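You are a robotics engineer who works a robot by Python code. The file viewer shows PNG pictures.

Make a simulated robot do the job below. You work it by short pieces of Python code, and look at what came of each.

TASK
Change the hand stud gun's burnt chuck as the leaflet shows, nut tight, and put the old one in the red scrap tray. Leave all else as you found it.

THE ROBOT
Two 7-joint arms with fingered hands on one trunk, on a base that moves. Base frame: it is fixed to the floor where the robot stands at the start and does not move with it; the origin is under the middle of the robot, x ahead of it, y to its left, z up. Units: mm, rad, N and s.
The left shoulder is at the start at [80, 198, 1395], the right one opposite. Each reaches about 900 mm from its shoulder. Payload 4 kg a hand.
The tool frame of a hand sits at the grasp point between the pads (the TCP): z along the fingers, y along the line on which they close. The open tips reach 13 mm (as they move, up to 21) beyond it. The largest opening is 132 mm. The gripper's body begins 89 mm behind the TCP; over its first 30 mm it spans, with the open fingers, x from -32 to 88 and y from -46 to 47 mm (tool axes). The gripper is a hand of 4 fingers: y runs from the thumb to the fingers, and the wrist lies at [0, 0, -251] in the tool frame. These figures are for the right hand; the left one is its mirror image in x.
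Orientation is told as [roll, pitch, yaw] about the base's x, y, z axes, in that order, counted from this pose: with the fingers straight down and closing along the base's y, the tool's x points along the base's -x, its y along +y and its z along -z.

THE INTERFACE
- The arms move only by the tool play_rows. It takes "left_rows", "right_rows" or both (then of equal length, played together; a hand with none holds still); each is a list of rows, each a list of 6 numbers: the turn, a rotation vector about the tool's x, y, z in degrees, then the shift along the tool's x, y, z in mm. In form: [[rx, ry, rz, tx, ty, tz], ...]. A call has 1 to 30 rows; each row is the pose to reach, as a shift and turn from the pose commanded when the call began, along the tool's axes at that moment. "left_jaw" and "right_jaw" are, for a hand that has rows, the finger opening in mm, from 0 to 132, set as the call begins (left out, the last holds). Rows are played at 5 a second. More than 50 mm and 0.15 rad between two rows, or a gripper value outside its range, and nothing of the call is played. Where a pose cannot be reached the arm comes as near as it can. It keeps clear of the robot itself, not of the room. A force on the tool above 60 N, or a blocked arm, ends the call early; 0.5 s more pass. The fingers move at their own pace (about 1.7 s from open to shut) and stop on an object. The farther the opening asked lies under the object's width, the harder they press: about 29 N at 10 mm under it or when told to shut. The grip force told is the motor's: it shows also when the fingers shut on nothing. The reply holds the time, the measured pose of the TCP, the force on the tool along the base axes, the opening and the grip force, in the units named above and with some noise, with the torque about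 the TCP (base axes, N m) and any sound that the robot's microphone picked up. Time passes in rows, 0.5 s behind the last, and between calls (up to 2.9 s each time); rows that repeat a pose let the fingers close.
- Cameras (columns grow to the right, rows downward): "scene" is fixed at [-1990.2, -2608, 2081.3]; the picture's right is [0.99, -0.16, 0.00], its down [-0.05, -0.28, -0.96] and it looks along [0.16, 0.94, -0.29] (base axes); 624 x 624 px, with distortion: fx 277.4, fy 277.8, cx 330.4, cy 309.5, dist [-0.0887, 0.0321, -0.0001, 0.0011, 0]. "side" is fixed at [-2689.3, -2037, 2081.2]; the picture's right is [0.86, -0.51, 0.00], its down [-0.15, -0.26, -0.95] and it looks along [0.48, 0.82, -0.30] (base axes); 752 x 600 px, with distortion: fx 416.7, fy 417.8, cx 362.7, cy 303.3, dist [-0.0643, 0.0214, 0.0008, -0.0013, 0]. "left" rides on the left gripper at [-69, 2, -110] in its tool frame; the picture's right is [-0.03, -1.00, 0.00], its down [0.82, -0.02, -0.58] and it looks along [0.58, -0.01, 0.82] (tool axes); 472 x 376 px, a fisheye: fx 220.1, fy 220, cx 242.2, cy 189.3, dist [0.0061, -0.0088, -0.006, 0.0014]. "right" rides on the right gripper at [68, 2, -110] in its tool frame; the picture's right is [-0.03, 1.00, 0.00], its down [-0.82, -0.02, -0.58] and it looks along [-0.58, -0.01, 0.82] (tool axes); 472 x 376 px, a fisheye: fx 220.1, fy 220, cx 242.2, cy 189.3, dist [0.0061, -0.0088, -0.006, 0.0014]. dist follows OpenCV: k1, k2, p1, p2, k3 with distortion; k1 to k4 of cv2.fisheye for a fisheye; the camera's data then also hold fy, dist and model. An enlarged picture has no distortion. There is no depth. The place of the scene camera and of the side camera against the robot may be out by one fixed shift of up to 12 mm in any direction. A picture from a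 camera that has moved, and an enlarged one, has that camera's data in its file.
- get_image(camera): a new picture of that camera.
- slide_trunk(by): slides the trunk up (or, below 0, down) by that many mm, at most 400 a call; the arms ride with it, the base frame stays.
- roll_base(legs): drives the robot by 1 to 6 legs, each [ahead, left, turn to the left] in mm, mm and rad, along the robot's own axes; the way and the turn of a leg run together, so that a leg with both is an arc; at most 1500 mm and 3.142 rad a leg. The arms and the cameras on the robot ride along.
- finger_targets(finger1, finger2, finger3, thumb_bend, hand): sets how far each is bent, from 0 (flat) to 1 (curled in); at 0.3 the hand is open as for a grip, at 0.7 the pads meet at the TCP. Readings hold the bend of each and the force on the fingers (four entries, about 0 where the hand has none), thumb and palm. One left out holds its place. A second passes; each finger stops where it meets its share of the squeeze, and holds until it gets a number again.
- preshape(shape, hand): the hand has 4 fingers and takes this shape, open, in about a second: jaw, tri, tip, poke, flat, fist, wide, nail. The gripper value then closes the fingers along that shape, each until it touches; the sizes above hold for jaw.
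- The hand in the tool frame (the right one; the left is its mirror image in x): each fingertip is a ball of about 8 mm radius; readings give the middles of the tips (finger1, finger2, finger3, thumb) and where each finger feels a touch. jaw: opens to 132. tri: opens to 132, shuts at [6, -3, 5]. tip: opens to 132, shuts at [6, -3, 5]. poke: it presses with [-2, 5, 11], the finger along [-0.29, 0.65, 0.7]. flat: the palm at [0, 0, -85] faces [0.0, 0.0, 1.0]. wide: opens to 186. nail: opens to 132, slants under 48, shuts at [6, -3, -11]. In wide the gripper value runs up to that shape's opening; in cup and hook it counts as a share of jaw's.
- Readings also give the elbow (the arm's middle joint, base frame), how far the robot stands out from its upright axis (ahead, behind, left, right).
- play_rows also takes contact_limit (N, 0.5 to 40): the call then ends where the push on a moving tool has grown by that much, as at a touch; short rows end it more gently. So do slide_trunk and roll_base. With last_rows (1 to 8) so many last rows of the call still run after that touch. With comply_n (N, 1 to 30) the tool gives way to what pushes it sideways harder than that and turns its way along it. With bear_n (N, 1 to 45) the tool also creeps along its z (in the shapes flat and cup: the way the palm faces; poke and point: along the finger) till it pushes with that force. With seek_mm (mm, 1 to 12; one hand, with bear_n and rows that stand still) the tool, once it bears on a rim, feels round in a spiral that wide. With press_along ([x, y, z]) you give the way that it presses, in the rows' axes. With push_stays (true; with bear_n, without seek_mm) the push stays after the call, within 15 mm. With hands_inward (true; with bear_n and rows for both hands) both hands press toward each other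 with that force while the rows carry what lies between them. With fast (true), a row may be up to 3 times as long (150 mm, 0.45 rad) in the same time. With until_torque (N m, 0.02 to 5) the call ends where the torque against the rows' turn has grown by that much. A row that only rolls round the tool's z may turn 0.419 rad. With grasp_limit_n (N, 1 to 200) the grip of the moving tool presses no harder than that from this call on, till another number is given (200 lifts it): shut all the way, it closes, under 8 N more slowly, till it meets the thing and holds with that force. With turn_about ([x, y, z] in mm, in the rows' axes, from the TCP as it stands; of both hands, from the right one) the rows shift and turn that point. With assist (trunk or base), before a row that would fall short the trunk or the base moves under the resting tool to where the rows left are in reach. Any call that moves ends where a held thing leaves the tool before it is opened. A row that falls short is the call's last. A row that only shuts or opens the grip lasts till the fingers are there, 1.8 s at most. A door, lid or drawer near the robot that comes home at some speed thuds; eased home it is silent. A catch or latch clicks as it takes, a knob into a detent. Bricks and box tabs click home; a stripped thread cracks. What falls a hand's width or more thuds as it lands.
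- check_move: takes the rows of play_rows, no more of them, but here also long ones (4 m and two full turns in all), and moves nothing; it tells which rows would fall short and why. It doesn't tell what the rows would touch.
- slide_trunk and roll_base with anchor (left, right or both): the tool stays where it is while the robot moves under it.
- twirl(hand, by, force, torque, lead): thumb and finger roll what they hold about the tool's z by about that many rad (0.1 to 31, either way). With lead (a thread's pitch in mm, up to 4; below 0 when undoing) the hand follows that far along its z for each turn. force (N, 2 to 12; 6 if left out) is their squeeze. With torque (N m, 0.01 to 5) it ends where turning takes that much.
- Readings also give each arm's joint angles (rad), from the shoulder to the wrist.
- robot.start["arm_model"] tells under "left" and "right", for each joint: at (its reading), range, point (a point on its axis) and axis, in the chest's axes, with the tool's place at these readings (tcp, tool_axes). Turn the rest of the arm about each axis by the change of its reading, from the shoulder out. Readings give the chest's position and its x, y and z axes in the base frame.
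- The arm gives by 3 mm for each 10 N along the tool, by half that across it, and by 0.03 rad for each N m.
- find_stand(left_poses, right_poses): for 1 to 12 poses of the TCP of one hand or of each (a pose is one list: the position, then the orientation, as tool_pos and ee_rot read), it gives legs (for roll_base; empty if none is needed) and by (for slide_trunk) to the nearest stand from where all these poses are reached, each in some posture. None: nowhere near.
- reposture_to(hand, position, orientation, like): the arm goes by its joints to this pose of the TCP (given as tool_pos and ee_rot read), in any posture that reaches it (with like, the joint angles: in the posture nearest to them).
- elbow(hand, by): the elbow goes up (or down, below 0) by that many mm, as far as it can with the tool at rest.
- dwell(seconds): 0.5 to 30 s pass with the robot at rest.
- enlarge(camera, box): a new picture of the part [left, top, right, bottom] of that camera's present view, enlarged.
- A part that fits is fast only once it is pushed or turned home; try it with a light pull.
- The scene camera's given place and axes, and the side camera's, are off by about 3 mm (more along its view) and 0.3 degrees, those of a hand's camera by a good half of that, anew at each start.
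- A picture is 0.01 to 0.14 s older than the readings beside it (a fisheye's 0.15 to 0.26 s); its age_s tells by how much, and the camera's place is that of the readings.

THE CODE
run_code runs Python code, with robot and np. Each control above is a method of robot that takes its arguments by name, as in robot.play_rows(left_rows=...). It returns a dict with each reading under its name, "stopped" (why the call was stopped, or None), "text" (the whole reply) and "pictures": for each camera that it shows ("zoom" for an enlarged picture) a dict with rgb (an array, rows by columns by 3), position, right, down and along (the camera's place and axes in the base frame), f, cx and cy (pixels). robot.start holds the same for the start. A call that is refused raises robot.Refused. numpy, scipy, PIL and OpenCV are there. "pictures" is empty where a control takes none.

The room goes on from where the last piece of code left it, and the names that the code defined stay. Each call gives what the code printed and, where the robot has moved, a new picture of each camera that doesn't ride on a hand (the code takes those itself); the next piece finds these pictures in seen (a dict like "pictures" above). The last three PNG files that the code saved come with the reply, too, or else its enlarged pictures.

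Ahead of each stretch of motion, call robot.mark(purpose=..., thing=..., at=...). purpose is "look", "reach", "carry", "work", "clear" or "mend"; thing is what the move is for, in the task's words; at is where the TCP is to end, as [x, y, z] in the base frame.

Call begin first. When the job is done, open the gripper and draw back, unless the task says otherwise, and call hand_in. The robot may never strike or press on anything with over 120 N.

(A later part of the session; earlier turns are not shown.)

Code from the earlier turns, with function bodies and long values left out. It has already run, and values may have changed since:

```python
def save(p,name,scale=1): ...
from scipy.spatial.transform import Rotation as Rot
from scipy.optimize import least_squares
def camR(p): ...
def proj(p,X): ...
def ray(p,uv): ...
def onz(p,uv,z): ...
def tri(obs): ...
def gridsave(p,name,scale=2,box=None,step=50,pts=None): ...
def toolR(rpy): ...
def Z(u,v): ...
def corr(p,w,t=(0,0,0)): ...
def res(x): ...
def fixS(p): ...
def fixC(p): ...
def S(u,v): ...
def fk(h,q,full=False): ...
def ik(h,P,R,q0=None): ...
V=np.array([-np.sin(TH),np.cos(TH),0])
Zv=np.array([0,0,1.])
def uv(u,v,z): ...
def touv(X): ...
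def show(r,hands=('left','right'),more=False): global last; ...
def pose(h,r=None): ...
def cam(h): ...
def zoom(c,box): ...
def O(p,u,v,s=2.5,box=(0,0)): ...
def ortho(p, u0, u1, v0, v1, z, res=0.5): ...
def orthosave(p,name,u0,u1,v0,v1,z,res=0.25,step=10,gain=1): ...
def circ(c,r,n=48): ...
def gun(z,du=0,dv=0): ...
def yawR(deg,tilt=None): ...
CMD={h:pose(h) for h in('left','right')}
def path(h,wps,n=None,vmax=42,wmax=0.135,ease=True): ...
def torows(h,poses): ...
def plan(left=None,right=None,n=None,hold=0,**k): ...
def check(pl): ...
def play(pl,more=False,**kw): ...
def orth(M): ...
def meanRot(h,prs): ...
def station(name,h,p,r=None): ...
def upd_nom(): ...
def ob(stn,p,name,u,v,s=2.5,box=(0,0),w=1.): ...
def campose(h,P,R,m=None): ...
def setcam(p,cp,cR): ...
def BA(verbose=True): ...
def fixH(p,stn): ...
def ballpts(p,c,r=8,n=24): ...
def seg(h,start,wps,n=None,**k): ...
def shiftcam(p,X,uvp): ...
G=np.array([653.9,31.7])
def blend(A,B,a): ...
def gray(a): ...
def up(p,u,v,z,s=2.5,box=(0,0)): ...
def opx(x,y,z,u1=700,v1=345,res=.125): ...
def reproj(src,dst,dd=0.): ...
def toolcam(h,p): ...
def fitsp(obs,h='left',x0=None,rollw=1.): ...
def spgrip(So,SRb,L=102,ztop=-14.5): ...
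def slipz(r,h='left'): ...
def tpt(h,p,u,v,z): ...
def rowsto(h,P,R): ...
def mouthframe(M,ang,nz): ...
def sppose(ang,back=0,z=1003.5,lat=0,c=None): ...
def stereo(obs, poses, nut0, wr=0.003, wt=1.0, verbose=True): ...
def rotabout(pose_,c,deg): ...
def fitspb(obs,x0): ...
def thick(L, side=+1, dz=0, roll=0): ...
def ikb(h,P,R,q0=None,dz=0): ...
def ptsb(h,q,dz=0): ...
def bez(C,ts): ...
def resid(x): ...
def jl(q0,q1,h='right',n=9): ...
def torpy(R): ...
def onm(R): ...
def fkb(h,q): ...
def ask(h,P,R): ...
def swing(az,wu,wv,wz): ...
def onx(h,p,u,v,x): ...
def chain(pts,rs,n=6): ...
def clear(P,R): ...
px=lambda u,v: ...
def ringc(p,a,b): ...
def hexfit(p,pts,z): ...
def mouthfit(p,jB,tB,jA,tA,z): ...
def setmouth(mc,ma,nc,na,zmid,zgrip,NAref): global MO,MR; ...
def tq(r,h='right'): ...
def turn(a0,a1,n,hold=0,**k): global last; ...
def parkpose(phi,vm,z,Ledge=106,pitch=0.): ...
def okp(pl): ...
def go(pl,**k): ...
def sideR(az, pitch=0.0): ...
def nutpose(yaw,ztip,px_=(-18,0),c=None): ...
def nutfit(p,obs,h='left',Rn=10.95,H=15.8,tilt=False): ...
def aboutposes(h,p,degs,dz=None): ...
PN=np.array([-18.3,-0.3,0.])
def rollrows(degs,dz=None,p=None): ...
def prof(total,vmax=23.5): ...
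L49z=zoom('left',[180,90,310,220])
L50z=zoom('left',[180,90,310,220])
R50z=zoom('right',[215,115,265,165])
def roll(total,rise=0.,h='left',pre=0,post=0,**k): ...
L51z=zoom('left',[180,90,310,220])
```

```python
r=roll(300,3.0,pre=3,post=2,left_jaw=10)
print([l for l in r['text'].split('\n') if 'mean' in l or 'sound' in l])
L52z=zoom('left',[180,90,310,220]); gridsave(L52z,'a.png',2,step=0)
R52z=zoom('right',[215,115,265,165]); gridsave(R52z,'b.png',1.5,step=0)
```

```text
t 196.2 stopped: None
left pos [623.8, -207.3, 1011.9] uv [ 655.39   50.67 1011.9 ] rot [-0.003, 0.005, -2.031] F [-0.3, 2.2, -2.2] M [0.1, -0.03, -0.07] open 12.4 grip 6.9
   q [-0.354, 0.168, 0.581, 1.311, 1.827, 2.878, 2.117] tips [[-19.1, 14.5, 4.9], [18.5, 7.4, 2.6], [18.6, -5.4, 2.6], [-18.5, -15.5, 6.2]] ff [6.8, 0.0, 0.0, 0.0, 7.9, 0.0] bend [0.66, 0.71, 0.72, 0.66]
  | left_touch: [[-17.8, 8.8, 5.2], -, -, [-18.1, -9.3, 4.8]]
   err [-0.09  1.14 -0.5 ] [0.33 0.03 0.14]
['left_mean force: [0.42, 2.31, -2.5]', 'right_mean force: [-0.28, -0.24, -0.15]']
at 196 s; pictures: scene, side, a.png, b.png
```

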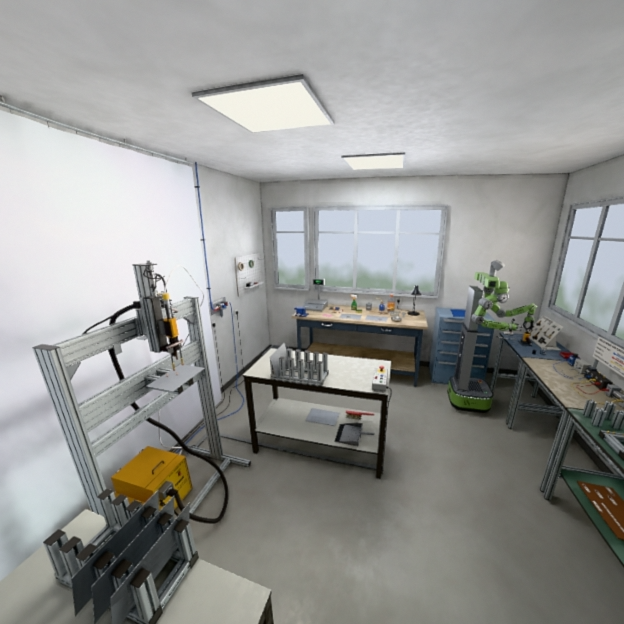

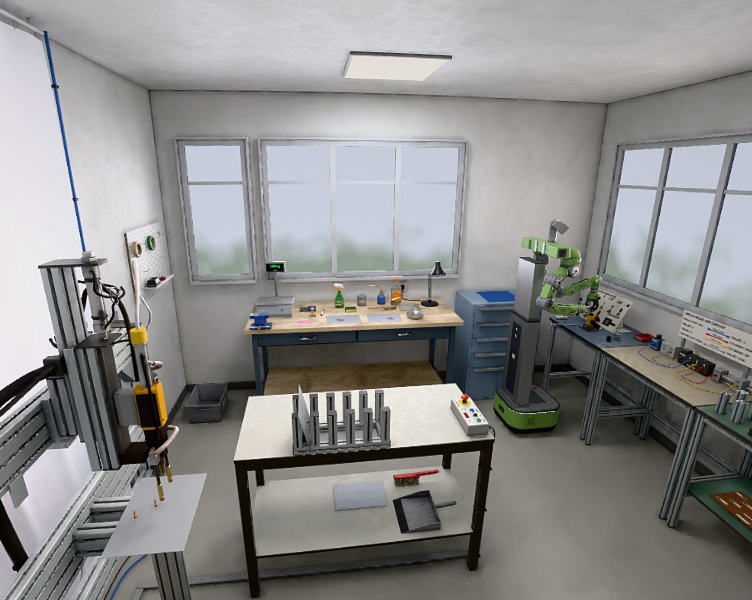

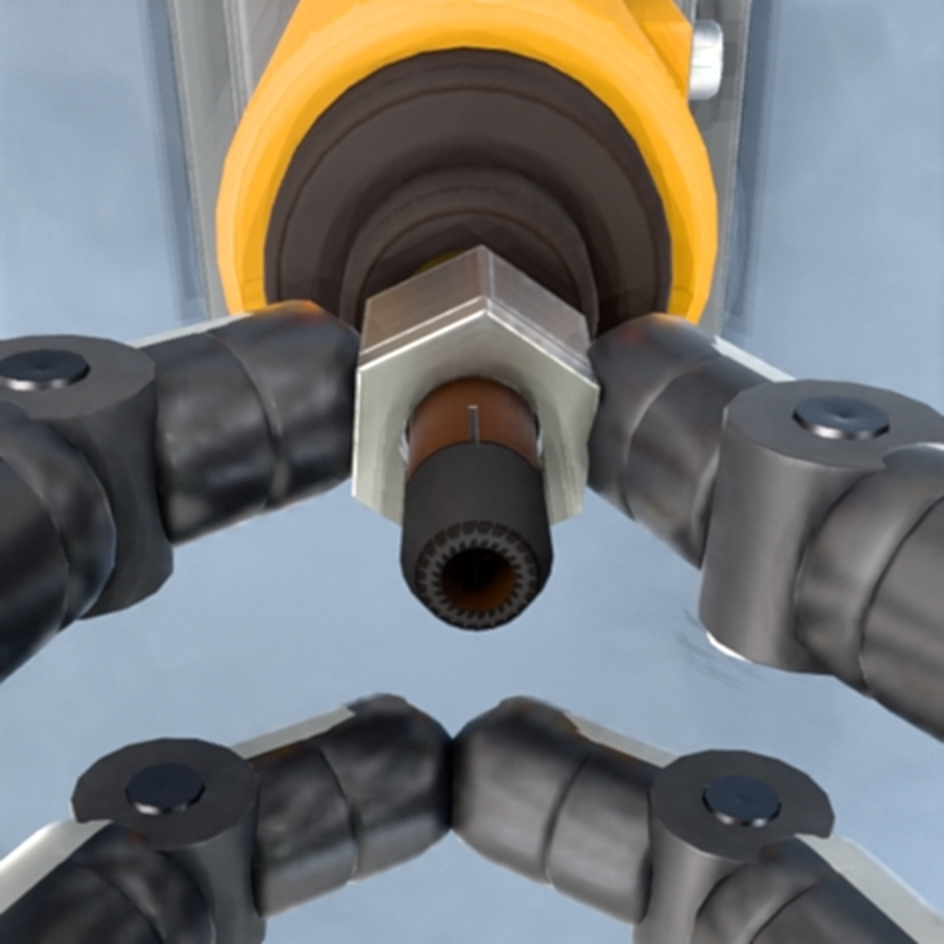

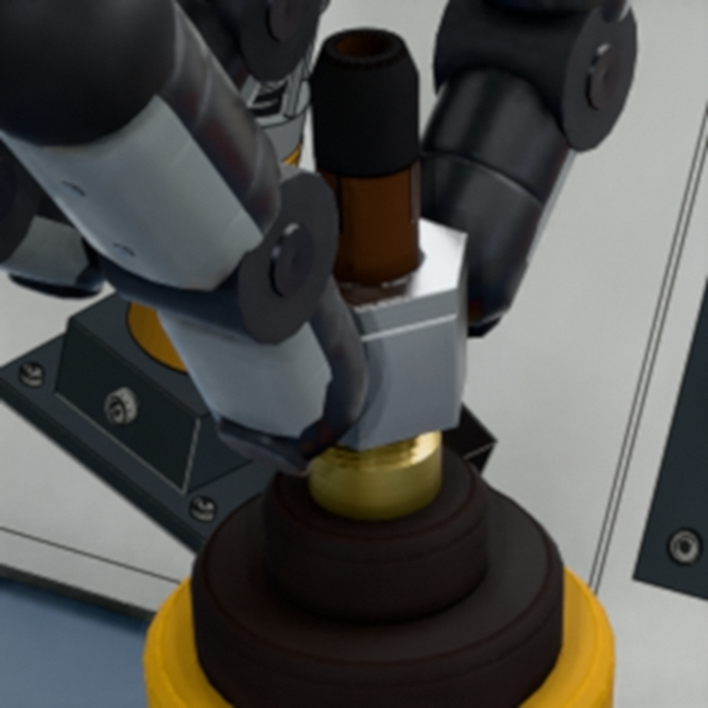

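```python
def meanF(r,h='left'):
    return np.array(r.get(h+'_mean force',r[h+'_ft_force']))
strokes=2; down=1.9
for k in range(3):
    r=roll(-301,-down,pre=2,left_jaw=30)
    if r['stopped']: break
    r=roll(300,3.5,pre=3,post=2,left_jaw=6); strokes+=1; down=2.45
    print('stroke',strokes,'mean F',meanF(r))
    if r['stopped'] or meanF(r)[2]>-1.5: break
L53z=zoom('left',[180,90,310,220]); gridsave(L53z,'a.png',2,step=0)
R53z=zoom('right',[215,115,265,165]); gridsave(R53z,'b.png',1.5,step=0)
```

```text
t 200.9 stopped: None
left pos [605.0, -207.4, 1011.6] uv [ 638.1    43.29 1011.6 ] rot [0.002, 0.001, -1.007] F [-0.4, 0.0, 0.0] M [0.01, 0.01, 0.01] open 30.7 grip 0.1
   q [-0.384, -0.206, 1.44, 0.559, 2.33, 2.251, -2.609] tips [[-17.6, 22.4, 4.7], [17.6, 21.8, 5.2], [18.2, -23.4, 6.0], [-17.7, -23.1, 4.0]] ff [0.0, 0.1, 0.0, 0.0, 0.0, 0.1] bend [0.61, 0.61, 0.61, 0.61]
   err [-1.03  1.34  1.1 ] [ 0.11 -0.07 -0.19]
t 205.6 stopped: None
left pos [623.7, -208.0, 1013.4] uv [ 655.57   49.99 1013.4 ] rot [-0.001, 0.004, -2.044] F [-0.4, 3.0, -5.0] M [0.13, -0.07, -0.05] open 11.9 grip 14.4
   q [-0.356, 0.164, 0.59, 1.309, 1.829, 2.876, 2.105] tips [[-17.7, 14.0, 4.6], [17.3, 6.2, 2.0], [18.1, -5.6, 2.1], [-17.8, -15.5, 4.5]] ff [11.8, 0.0, 0.0, 0.0, 12.8, 0.0] bend [0.66, 0.72, 0.72, 0.66]
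  | left_touch: [[-18.0, 9.0, 4.5], -, -, [-19.1, -9.9, 4.8]]
   err [-0.23  0.49 -0.6 ] [ 0.23 -0.05  0.4 ]
stroke 3 mean F [ 0.25  2.78 -4.87]
t 211.2 stopped: None
left pos [607.5, -208.3, 1012.5] uv [ 640.75   43.43 1012.5 ] rot [0.001, 0.001, -1.023] F [0.0, 0.1, -0.8] M [0.0, 0.0, 0.0] open 29.4 grip 0.1
   q [-0.379, -0.202, 1.452, 0.543, 2.337, 2.248, -2.627] tips [[-17.7, 22.7, 4.9], [18.2, 22.6, 5.0], [18.0, -23.0, 5.1], [-18.3, -22.9, 5.8]] ff [0.1, 0.0, 0.0, 0.0, 0.1, 0.0] bend [0.61, 0.61, 0.61, 0.61]
   err [1.44 1.22 0.95] [ 0.08 -0.02 -0.1 ]
t 215.9 stopped: None
left pos [623.4, -208.5, 1014.6] uv [ 655.48   49.41 1014.6 ] rot [0.001, 0.007, -2.063] F [-0.6, 2.6, -2.8] M [0.07, 0.01, -0.02] open 16.0 grip 14.2
   q [-0.358, 0.162, 0.597, 1.302, 1.824, 2.878, 2.086] tips [[-18.5, 13.7, 4.2], [18.2, 7.0, 0.8], [17.9, -5.8, 1.0], [-18.6, -14.8, 5.0]] ff [11.1, 0.0, 0.0, 0.0, 12.2, 0.0] bend [0.67, 0.72, 0.72, 0.65]
  | left_touch: [[-18.2, 8.5, 4.1], -, -, [-17.9, -10.4, 4.7]]
   err [-0.63 -0.06 -0.45] [ 0.33 -0.24  0.31]
stroke 4 mean F [-0.19  2.82 -2.95]
t 220.7 stopped: None
left pos [605.2, -208.3, 1011.9] uv [ 638.63   42.54 1011.9 ] rot [-0.002, 0.002, -1.037] F [0.6, -0.8, 0.0] M [-0.01, 0.01, -0.02] open 29.8 grip 0.1
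   q [-0.38, -0.211, 1.457, 0.543, 2.339, 2.246, -2.637] tips [[-18.5, 22.4, 4.9], [17.9, 23.6, 5.0], [18.4, -23.6, 4.0], [-18.1, -22.8, 4.9]] ff [0.0, 0.0, 0.0, 0.0, 0.0, 0.0] bend [0.61, 0.61, 0.61, 0.61]
   err [-0.88  0.08 -0.7 ] [0.04 0.16 0.09]
t 225.2 stopped: None
left pos [625.0, -209.2, 1016.3] uv [ 657.23   49.39 1016.3 ] rot [0.005, -0.001, -2.084] F [-0.6, 1.4, 1.5] M [0.02, 0.0, -0.05] open 15.9 grip 14.4
   q [-0.351, 0.162, 0.595, 1.312, 1.827, 2.882, 2.059] tips [[-18.7, 14.2, 3.9], [18.1, 6.0, 1.0], [17.9, -6.8, 1.7], [-18.4, -15.2, 4.1]] ff [11.9, 0.1, 0.0, 0.0, 12.5, 0.0] bend [0.67, 0.72, 0.72, 0.65]
  | left_touch: [[-17.9, 9.2, 4.2], -, -, [-19.0, -9.7, 3.4]]
   err [ 0.8  -0.04  0.2 ] [-0.19 -0.22  0.1 ]
stroke 5 mean F [-0.05  1.09  0.15]
at 225 s; pictures: scene, side, a.png, b.png
```

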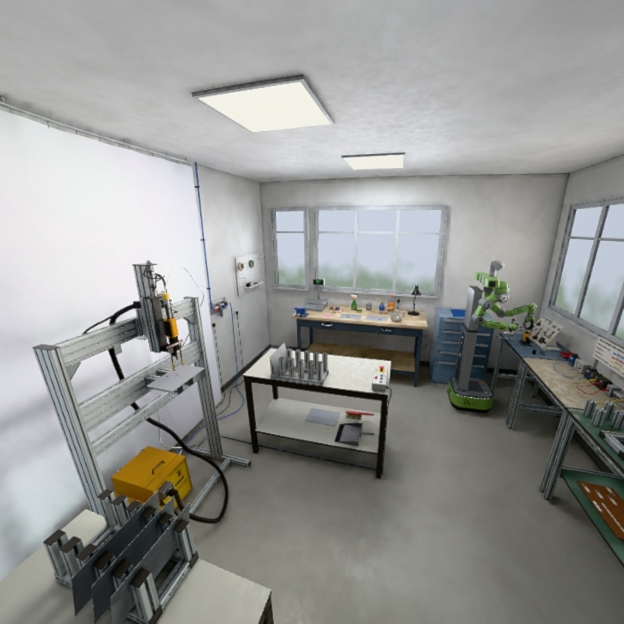

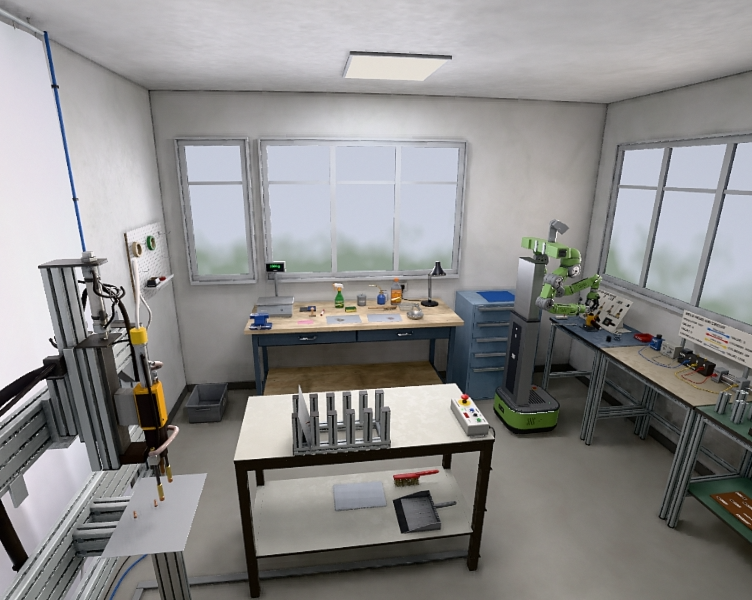

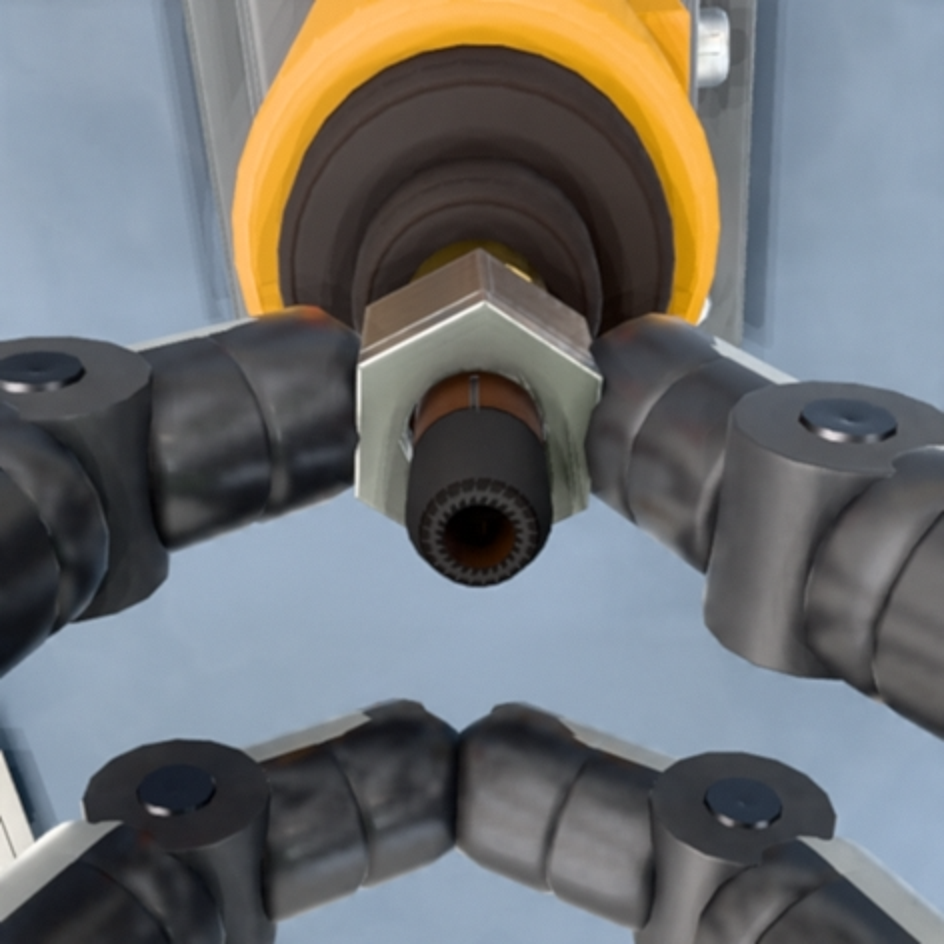

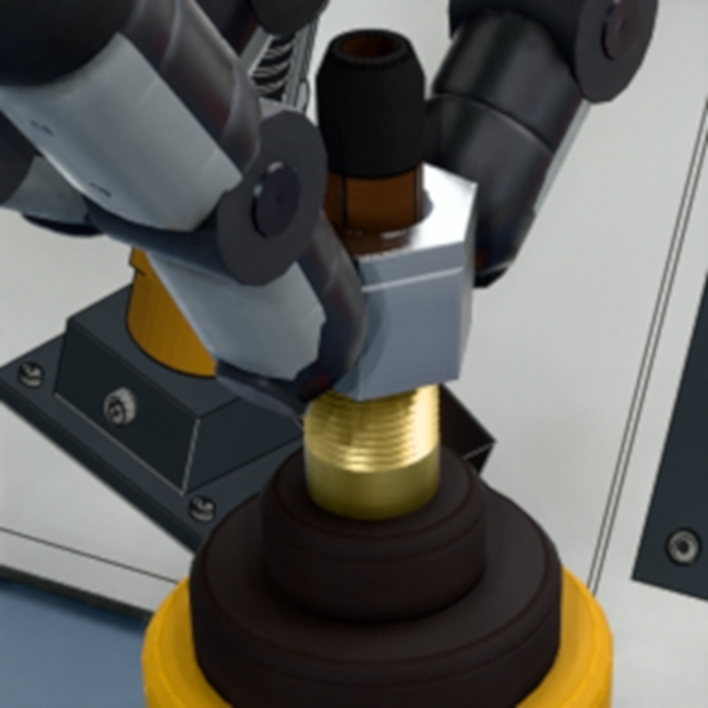

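```python
P,R=CMD['left']; YN=np.degrees(Rot.from_matrix(R@yawR(0).T).as_rotvec()[2])%360; print('yaw',YN); NUTOFF=(P.copy(),R.copy())
NUTP=np.array([665.,212.])
a_=[(P+Zv*s,R) for s in(3,9,18,29,41)]
lw=a_+seg('left',a_[-1],[(P+Zv*52+V*35,R),nutpose(YN,985,c=uv(662,190,0)),nutpose(YN,862,c=uv(*NUTP,0))],n=11)
def chuckpose(az,pitch,z,back=0,c=None):
    R=sideR(az,pitch); c=gun(z) if c is None else c
    return c-R@np.array([-18,0,4.+back]),R
rw=[CMD['right']]*9+seg('right',CMD['right'],[chuckpose(30,8,1024,22)],n=7)
pl={'left':lw,'right':rw}
robot.mark(purpose='carry',thing='chuck nut to the bench',at=[float(x) for x in nutpose(YN,848,c=uv(*NUTP,0))[0]])
r=go(pl,more=True)
L54z=zoom('left',[180,90,310,220]); gridsave(L54z,'a.png',2.5,step=0)
R54z=zoom('right',[190,130,300,240]); gridsave(R54z,'b.png',2.5,step=0)
```

```text
yaw 263.29479452634286
16 rows: every row is in reach
t 229.5 stopped: None
left pos [703.7, -46.6, 867.4] uv [666.76 229.78 867.4 ] rot [-0.002, 0.0, -2.088] F [0.2, 0.2, -0.1] M [0.01, -0.02, -0.05] open 16.0 grip 13.8
   q [0.051, 0.113, 0.386, 1.19, 2.435, 2.084, 2.26] tips [[-18.7, 14.2, 3.9], [18.1, 6.0, 1.0], [17.9, -6.8, 1.7], [-18.4, -15.2, 4.1]] ff [12.7, 0.1, 0.0, 0.1, 12.7, 0.1] bend [0.67, 0.72, 0.72, 0.65]
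right pos [594.7, -227.4, 1047.7] uv [ 636.35   20.87 1047.7 ] rot [0.02, 1.429, -2.993] F [0.6, 0.4, 0.2] M [0.0, 0.01, 0.02] open 33.9 grip 0.1
   q [-0.417, -0.969, 1.037, 1.381, 1.435, -0.124, 0.182] tips [[17.7, 24.8, 4.7], [-18.3, 24.8, 5.7], [-17.8, -25.1, 5.0], [17.9, -25.1, 5.2]] ff [0.0, 0.0, 0.0, 0.0, 0.1, 0.0] bend [0.6, 0.6, 0.6, 0.6]
  | left_touch: [[-18.2, 9.3, 3.5], -, -, [-18.4, -10.1, 4.0]]
   err [-0.34 -0.1   0.4 ] [ 0.06  0.1  -0.12]
   err [2.58 0.79 2.26] [-0.18  0.1   0.18]
at 230 s; pictures: scene, side, a.png, b.png
```

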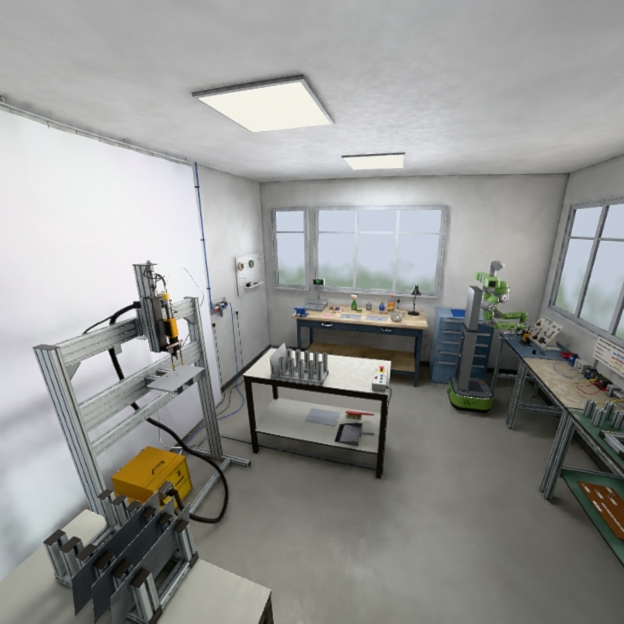

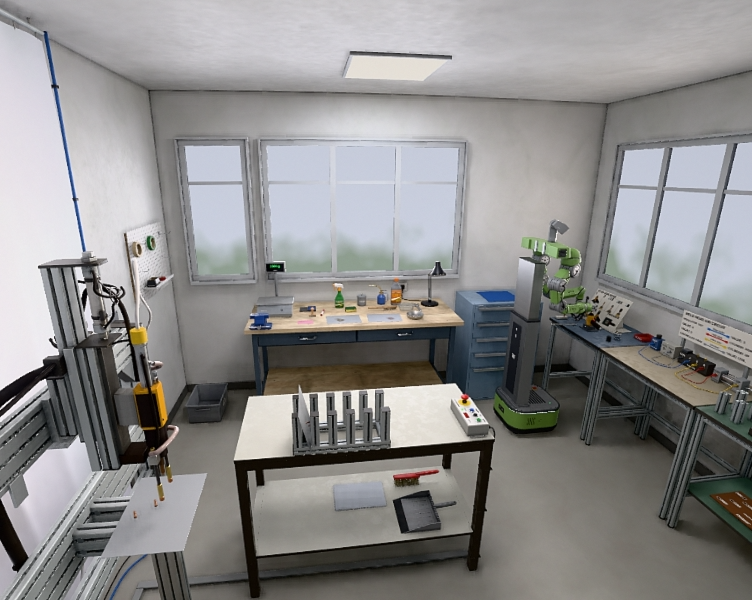

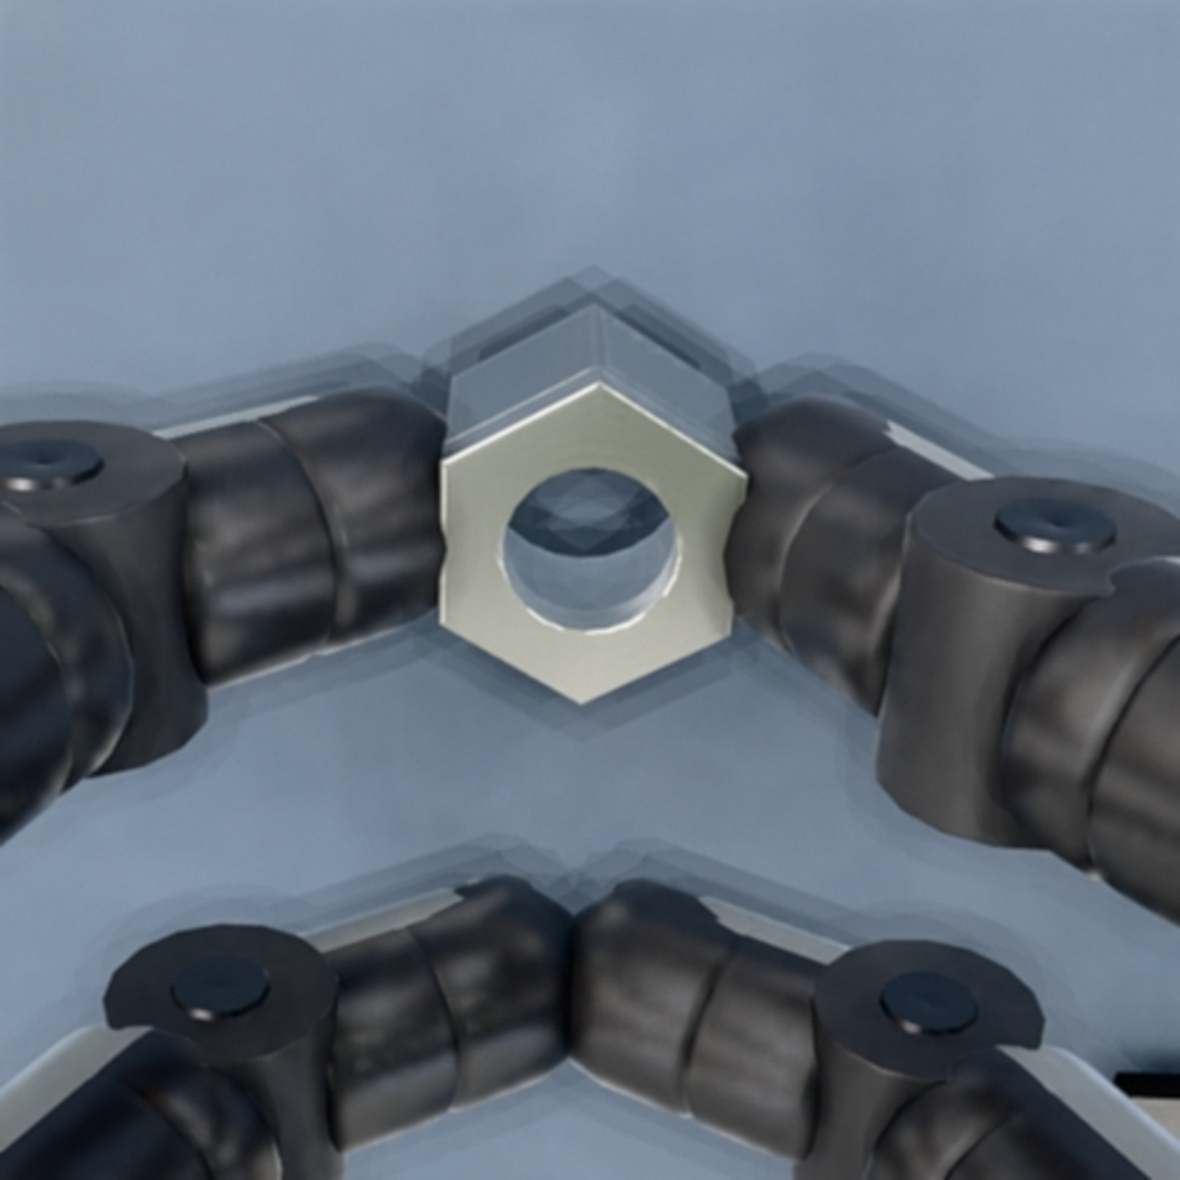

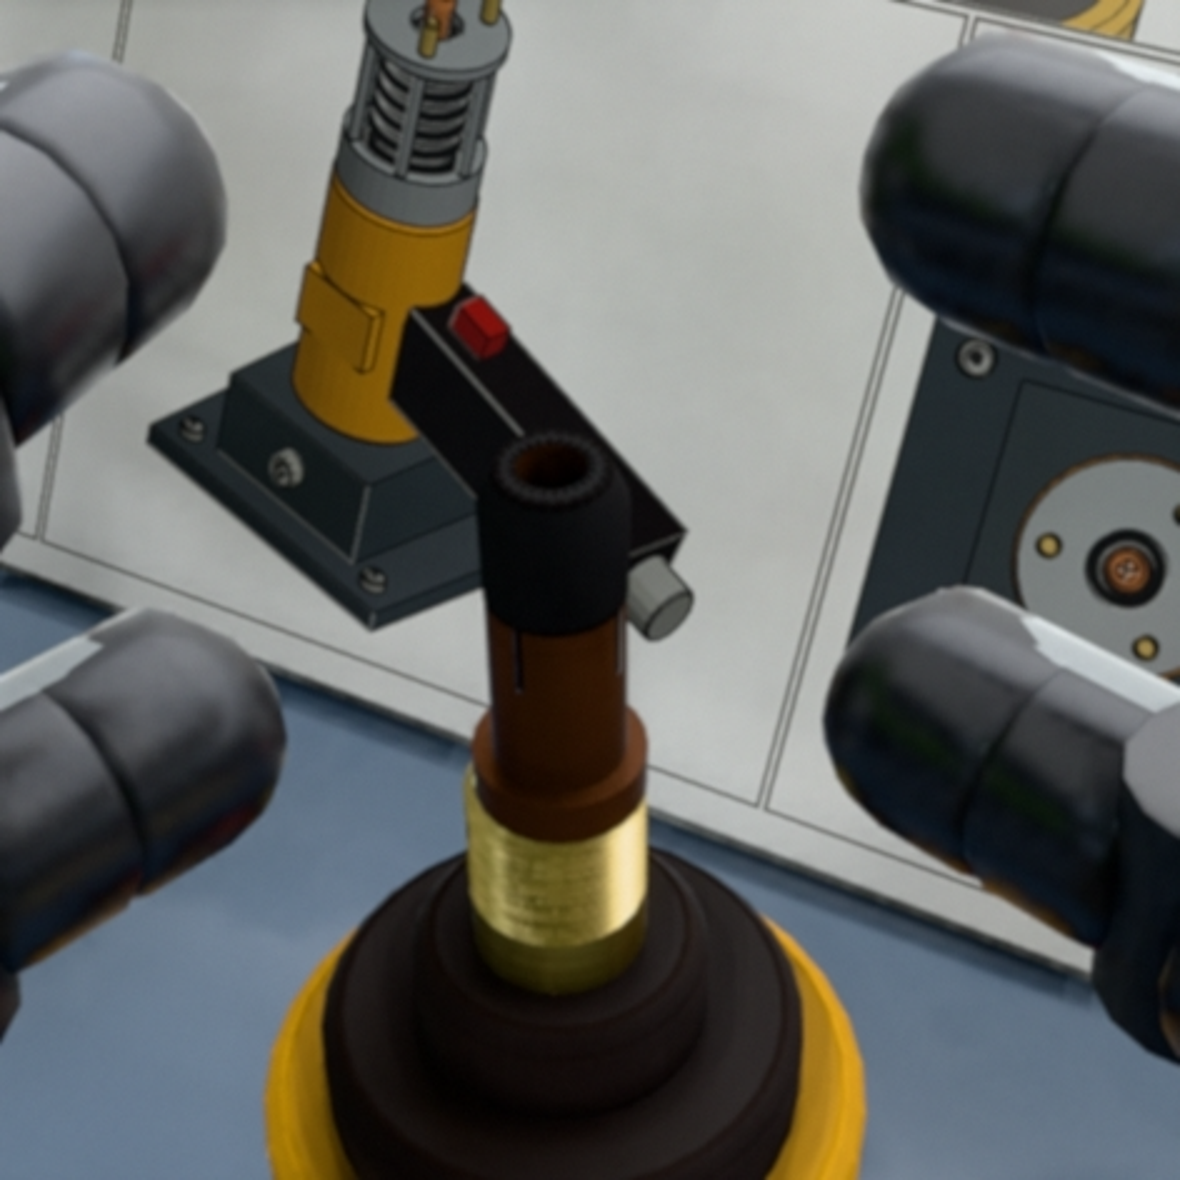

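```python
nx=nutfit(L54z,[('T0',600,382),('T60',443,463),('T120',440,622),('T180',581,704),('T240',730,635),('T300',748,478),('B0',594,303),('B60',453,377),('B300',729,393)],tilt=True)
Rk=campose('right',*pose('right')); q=setcam(R54z,*Rk)
def axisfit(q,obs):
    # obs: (z, radius, left px, right px): silhouette points of round parts on the gun axis
    def f(x):
        r_=[]
        for z,Rr_,a,b in obs:
            for s_,(u,v) in((1,a),(-1,b)):
                o,d=ray(q,px(u,v)); n=np.cross(Zv,d); n/=np.linalg.norm(n); r_.append((o-uv(x[0],x[1],0))@n-s_*Rr_)
        return r_
    s=least_squares(f,G); return s.x,s.fun
print(axisfit(q,[(970,20.7,(324,1030),(802,1030)),(1000,7,(468,860),(649,860))]))
print('top',touv(onz(q,px(551,466),1034.5)),'collar',touv(onz(q,px(561,747),1008.4)))
```

```text
nut top centre [-18.87  -0.63  -2.37] angle -1.39 tilt [-0.52  0.26] rms 0.43
(array([653.22,  31.62]), array([-0.12,  0.08,  0.3 , -0.26]))
top [ 653.33   31.43 1034.5 ] collar [ 652.14   30.49 1008.4 ]
at 230 s; pictures: none, as the robot has not moved
```

```python
P,R=CMD['left']; lw=[(P-Zv*s,R) for s in(3,6,9,11,12.5,14,15,16,17)]
tgt=chuckpose(30,8,1024,0,c=uv(653.0-2.0,31.3-.6,1024-2))
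rw=seg('right',CMD['right'],[tgt],n=5); rw+=[rw[-1]]*4
r=go({'left':lw,'right':rw},more=True,contact_limit=3)
CMD['right']=tgt
NUTSET=CMD['left']
R55z=zoom('right',[190,130,300,240]); gridsave(R55z,'b.png',2,step=0)
L55z=zoom('left',[180,90,310,220]); gridsave(L55z,'a.png',2,step=0)
```

```text
9 rows: every row is in reach
t 231.6 stopped: stopped in row 8 (left hand): the force on the tool changed by as much as was asked; the commanded pose now lies on the row's line, as far along as the tool got
left pos [704.4, -47.1, 854.7] uv [667.6  229.59 854.7 ] rot [-0.002, 0.0, -2.088] F [0.0, 0.8, 0.9] M [0.02, 0.04, 0.01] open 16.0 grip 14.5
   q [0.052, 0.127, 0.354, 1.171, 2.464, 2.032, 2.29] tips [[-18.7, 14.2, 3.9], [18.1, 6.0, 1.0], [17.9, -6.8, 1.7], [-18.4, -15.2, 4.1]] ff [12.7, 0.0, 0.1, 0.0, 12.8, 0.0] bend [0.67, 0.72, 0.72, 0.65]
right pos [613.2, -224.3, 1044.2] uv [ 652.2    30.89 1044.2 ] rot [0.017, 1.429, -2.996] F [1.0, -0.1, 0.9] M [-0.01, 0.0, 0.03] open 33.9 grip 0.1
   q [-0.426, -0.909, 1.054, 1.304, 1.421, -0.113, 0.19] tips [[17.7, 24.8, 4.7], [-18.3, 24.8, 5.7], [-17.8, -25.1, 5.0], [17.9, -25.1, 5.2]] ff [0.0, 0.0, 0.0, 0.0, 0.0, 0.0] bend [0.6, 0.6, 0.6, 0.6]
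  | left_touch: [[-18.3, 9.7, 3.1], -, -, [-19.2, -10.7, 3.9]]
at 232 s; pictures: scene, side, b.png, a.png
```

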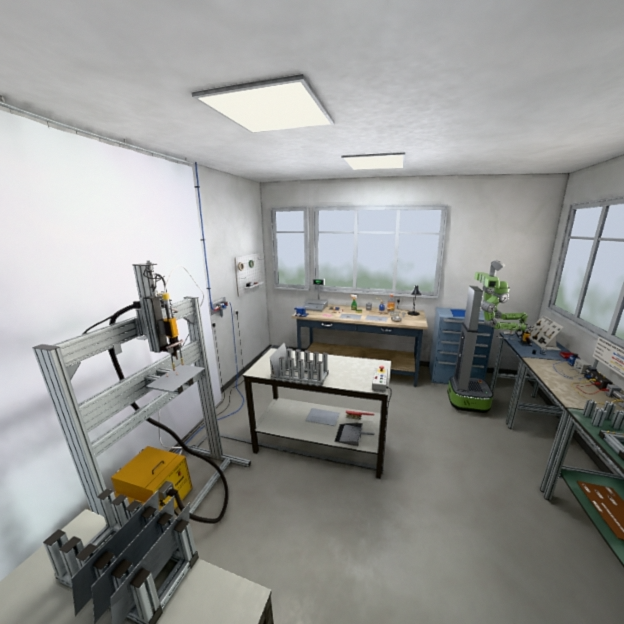

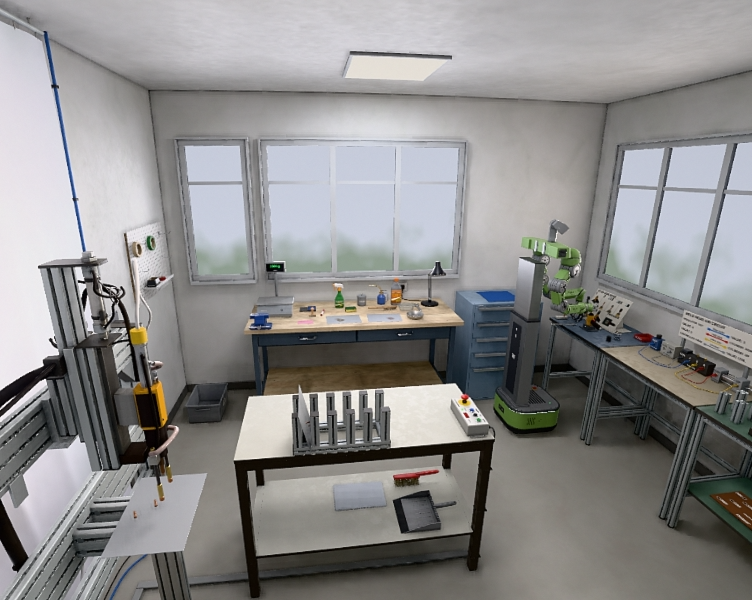

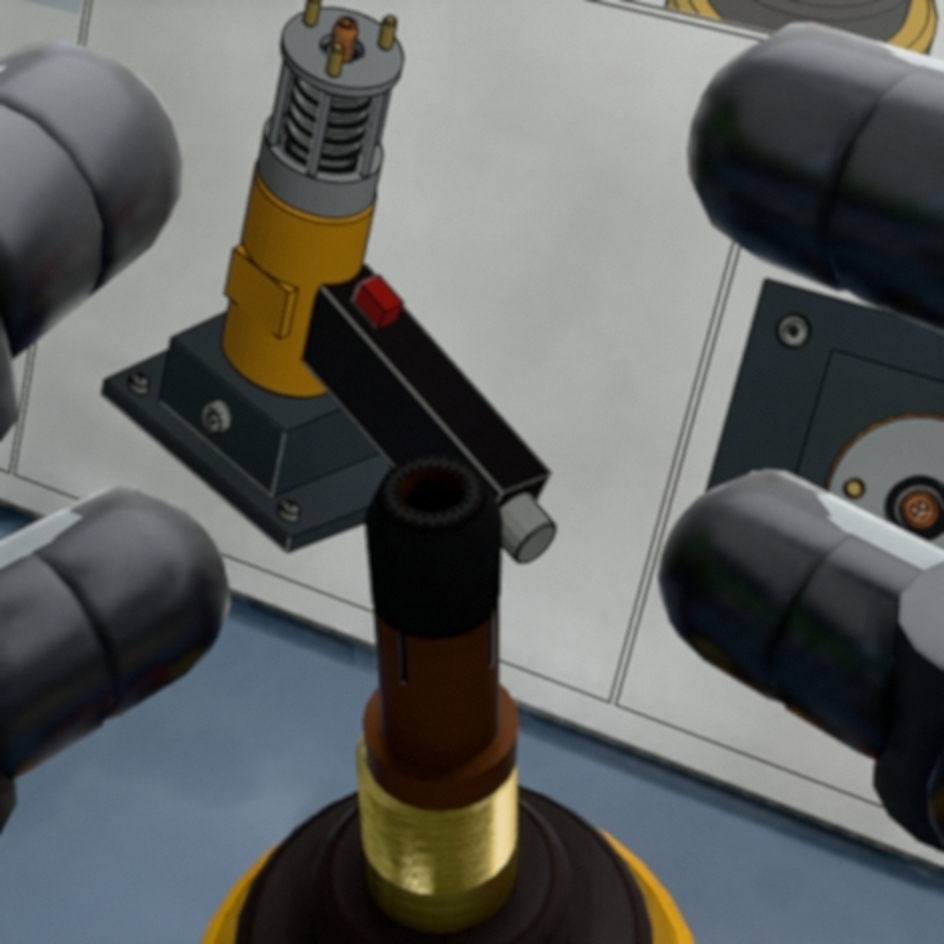

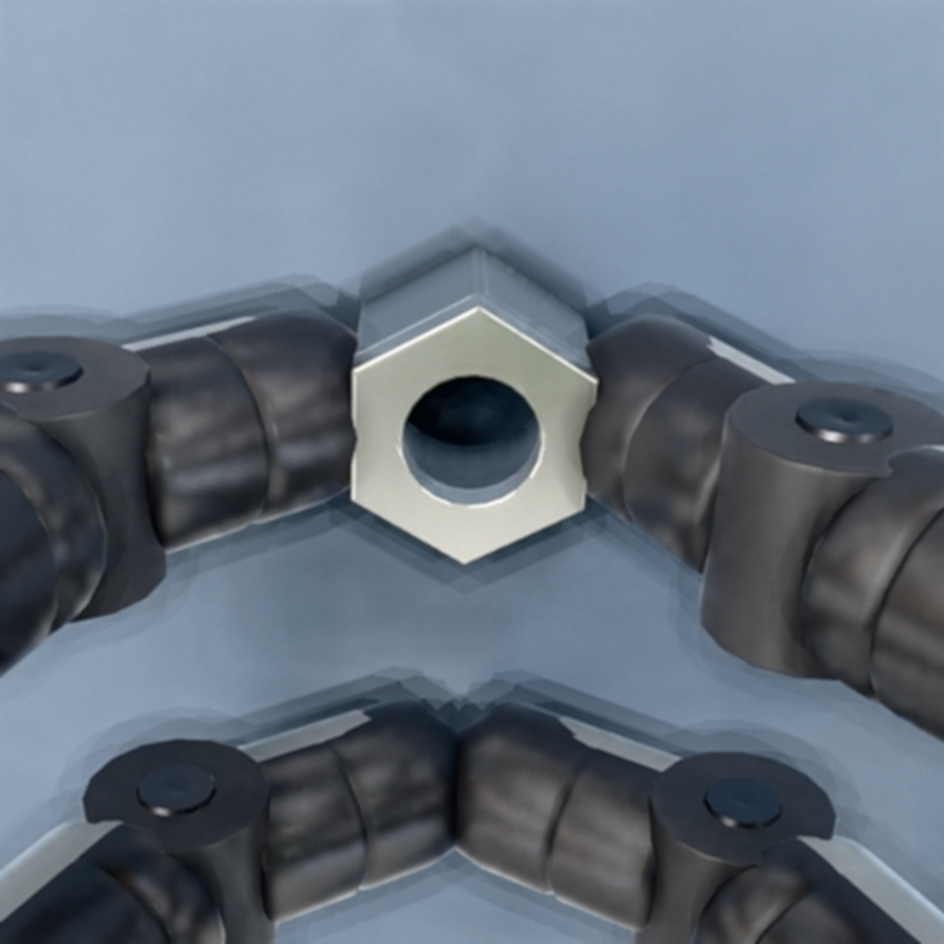

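```python
PR,RR=pose('right'); q=setcam(R55z,*campose('right',PR,RR)); k=1.25
top=onz(q,px(431*k,488*k),1034.5); print('top',touv(top))
c,e=axisfit(q,[(1000,7,(360*k,800*k),(519*k,800*k)),(1028,5.0,(368*k,540*k),(501*k,540*k))]); print(c,e)
for X in(np.r_[top[:2],1024],uv(c[0],c[1],1024),uv(653,31.3,1024)): print(RR.T@(X-PR))
```

```text
top [ 653.06   32.9  1034.5 ]
[649.86  30.94] [ 0.13  0.18 -0.13 -0.19]
[-19.75  -1.35   4.58]
[-20.28  -1.27   0.88]
[-19.87  -0.     3.74]
at 232 s; pictures: none, as the robot has not moved
```

```python
P,R=CMD['right']; P1=P+R@np.array([0,-1.1,0])-Zv*2.5
robot.mark(purpose='reach',thing='burnt chuck',at=[float(x) for x in P1])
r=play({'left':[CMD['left']]*4,'right':[(P1,R)]*4},more=True,left_jaw=32,right_jaw=0)
R56z=zoom('right',[190,130,300,240]); gridsave(R56z,'b.png',2,step=0)
L56=cam('left'); gridsave(L56,'a.png',2)
```

```text
t 232.9 stopped: None
left pos [704.6, -47.4, 854.8] uv [667.9  229.39 854.8 ] rot [-0.002, 0.0, -2.088] F [-0.8, 0.4, 0.5] M [0.01, -0.04, -0.01] open 33.5 grip 0.1
   q [0.052, 0.131, 0.351, 1.168, 2.468, 2.026, 2.292] tips [[-17.6, 26.4, 5.6], [18.5, 21.7, 4.5], [18.1, -22.4, 5.0], [-17.7, -24.8, 5.7]] ff [0.2, 0.3, 0.0, 0.0, 0.0, 0.0] bend [0.59, 0.62, 0.62, 0.6]
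right pos [613.2, -223.2, 1039.6] uv [ 651.78   31.91 1039.6 ] rot [0.019, 1.431, -2.994] F [0.2, -1.0, 0.1] M [0.04, 0.02, 0.06] open 0.0 grip 7.2
   q [-0.429, -0.894, 1.028, 1.312, 1.426, -0.108, 0.183] tips [[16.9, 10.1, 5.8], [-17.7, 10.2, 5.5], [-18.0, -13.1, 5.9], [18.3, -5.4, 6.6]] ff [0.1, 1.1, 1.1, 0.1, 0.1, 0.0] bend [0.69, 0.68, 0.67, 0.7]
  | left_touch: [-, [20.2, 20.8, 13.8], -, -]
  | right_touch: [-, [-17.5, 4.7, 5.5], [-18.5, -5.7, 6.6], -]
   err [ 0.3 -0.2  0.1] [0. 0. 0.]
   err [2.59 0.98 1.72] [-0.15 -0.01  0.18]
at 233 s; pictures: scene, side, b.png, a.png
```

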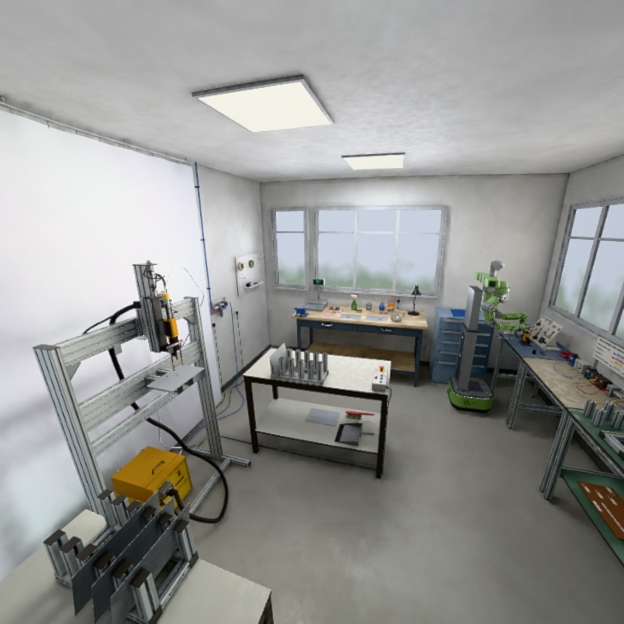

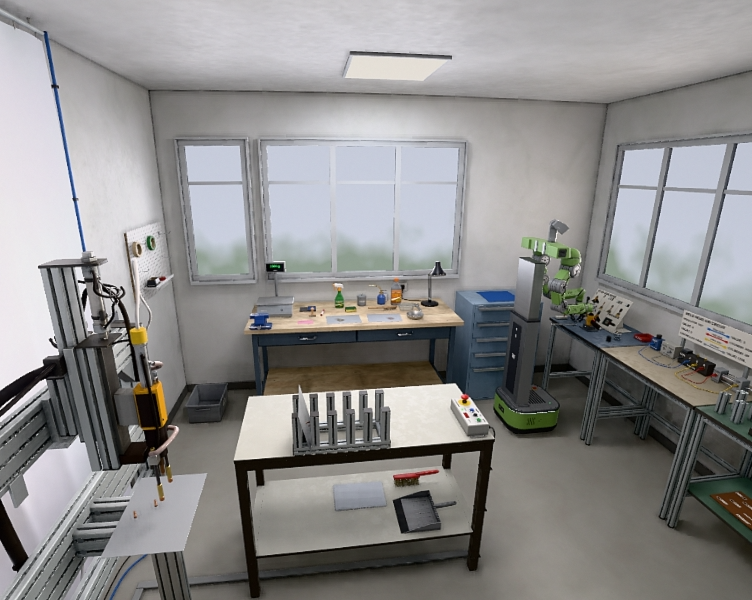

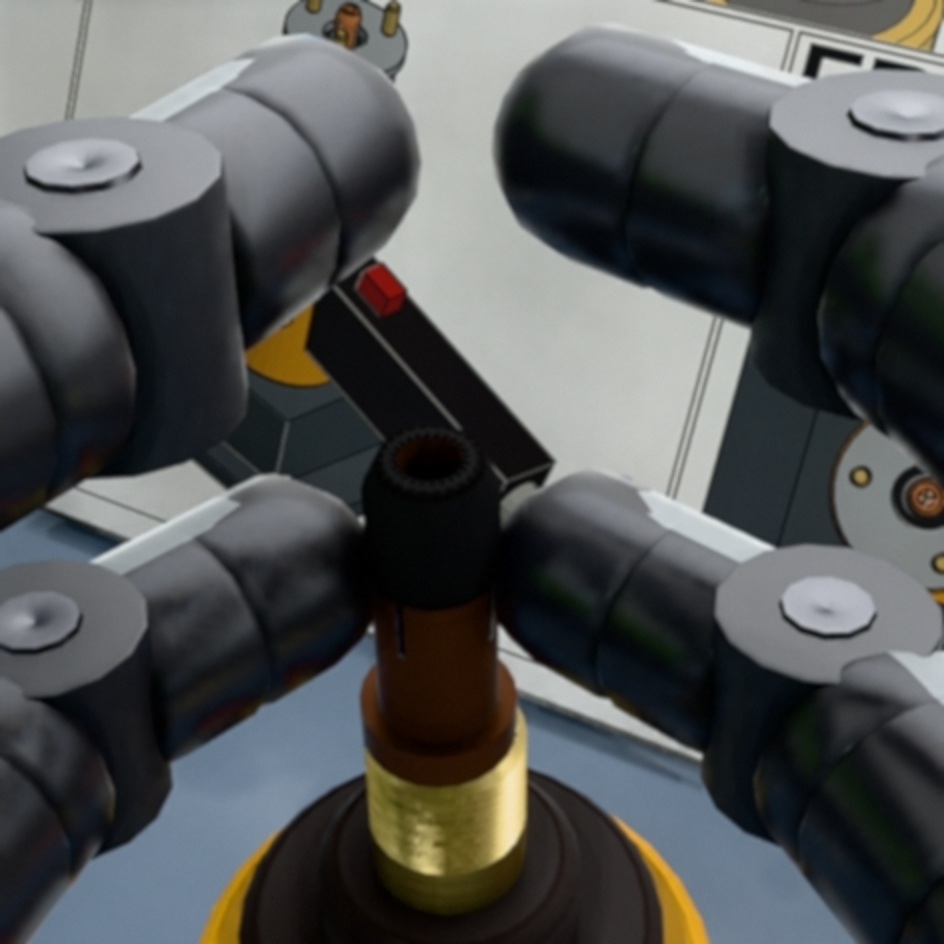

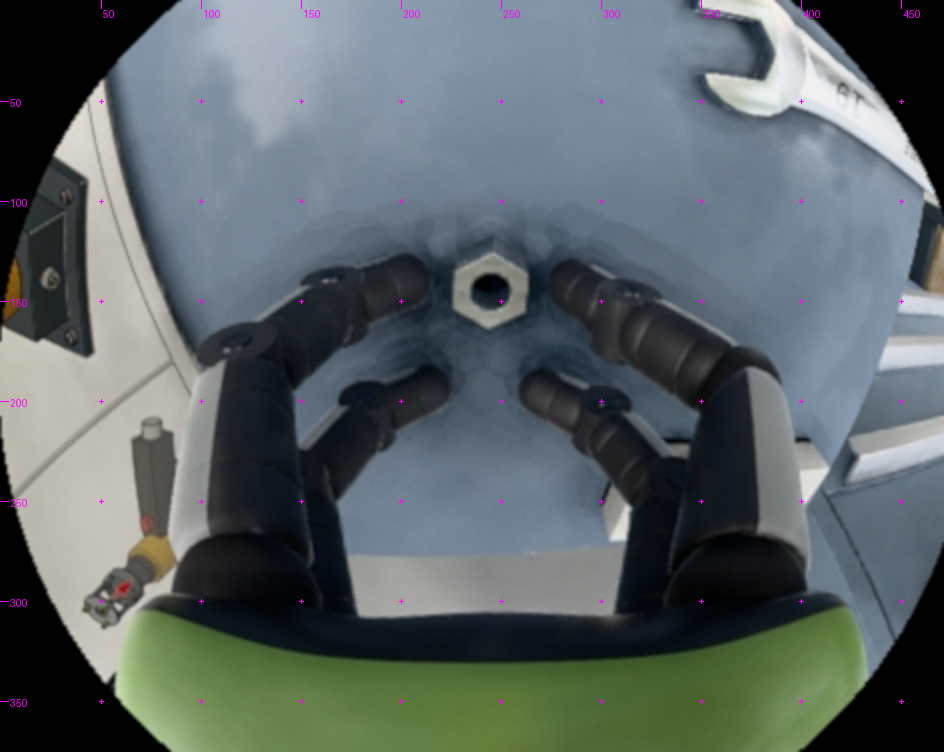

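```python
P,R=CMD['right']; rw=[(P+Zv*s,R) for s in(0,0,1.5,3.5,6,9,13,18,24,29,32)]
NCH=np.array([596.8,305.05]); PL,RL=CMD['left']
lw=seg('left',CMD['left'],[(PL+Zv*35+V*3,RL),nutpose(YN,925,c=uv(620,272,0)),nutpose(YN,912,c=uv(*NCH,0))],n=11)
robot.mark(purpose='work',thing='pull the burnt chuck out',at=[float(x) for x in rw[-1][0]])
r=go({'left':lw,'right':rw},more=True)
R57z=zoom('right',[190,150,300,275]); gridsave(R57z,'b.png',2.5,step=0)
L57z=zoom('left',[180,70,310,200]); gridsave(L57z,'a.png',2.5,step=0)
```

```text
11 rows: every row is in reach
t 236.2 stopped: None
left pos [676.5, 65.7, 916.3] uv [598.16 322.76 916.3 ] rot [-0.002, 0.0, -2.088] F [0.2, -0.3, -0.1] M [-0.02, 0.03, 0.02] open 33.7 grip 0.1
   q [0.304, -0.138, 0.613, 1.381, 2.262, 2.358, 1.836] tips [[-18.5, 25.3, 4.8], [18.0, 24.2, 5.6], [17.7, -22.6, 4.8], [-17.7, -24.8, 5.7]] ff [0.0, 0.1, 0.0, 0.0, 0.0, 0.0] bend [0.6, 0.6, 0.61, 0.6]
right pos [612.0, -222.5, 1072.4] uv [ 650.4    32.09 1072.4 ] rot [0.019, 1.43, -2.992] F [-0.5, -1.1, -0.5] M [0.0, -0.02, 0.01] open 0.0 grip 29.2
   q [-0.431, -1.061, 1.293, 1.22, 1.36, -0.108, 0.25] tips [[17.5, 6.0, 4.4], [-17.5, 9.4, 4.8], [-17.9, -9.8, 4.0], [18.0, -2.8, 4.0]] ff [0.0, 26.7, 26.7, 0.0, 0.0, 0.1] bend [0.71, 0.7, 0.69, 0.71]
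  | right_touch: [-, [-19.6, 4.3, 4.3], [-18.3, -6.2, 4.2], -]
   err [-0.74 -0.17 -0.7 ] [ 0.06  0.1  -0.12]
   err [1.21 1.16 2.52] [-0.16  0.05  0.3 ]
at 236 s; pictures: scene, side, b.png, a.png
```

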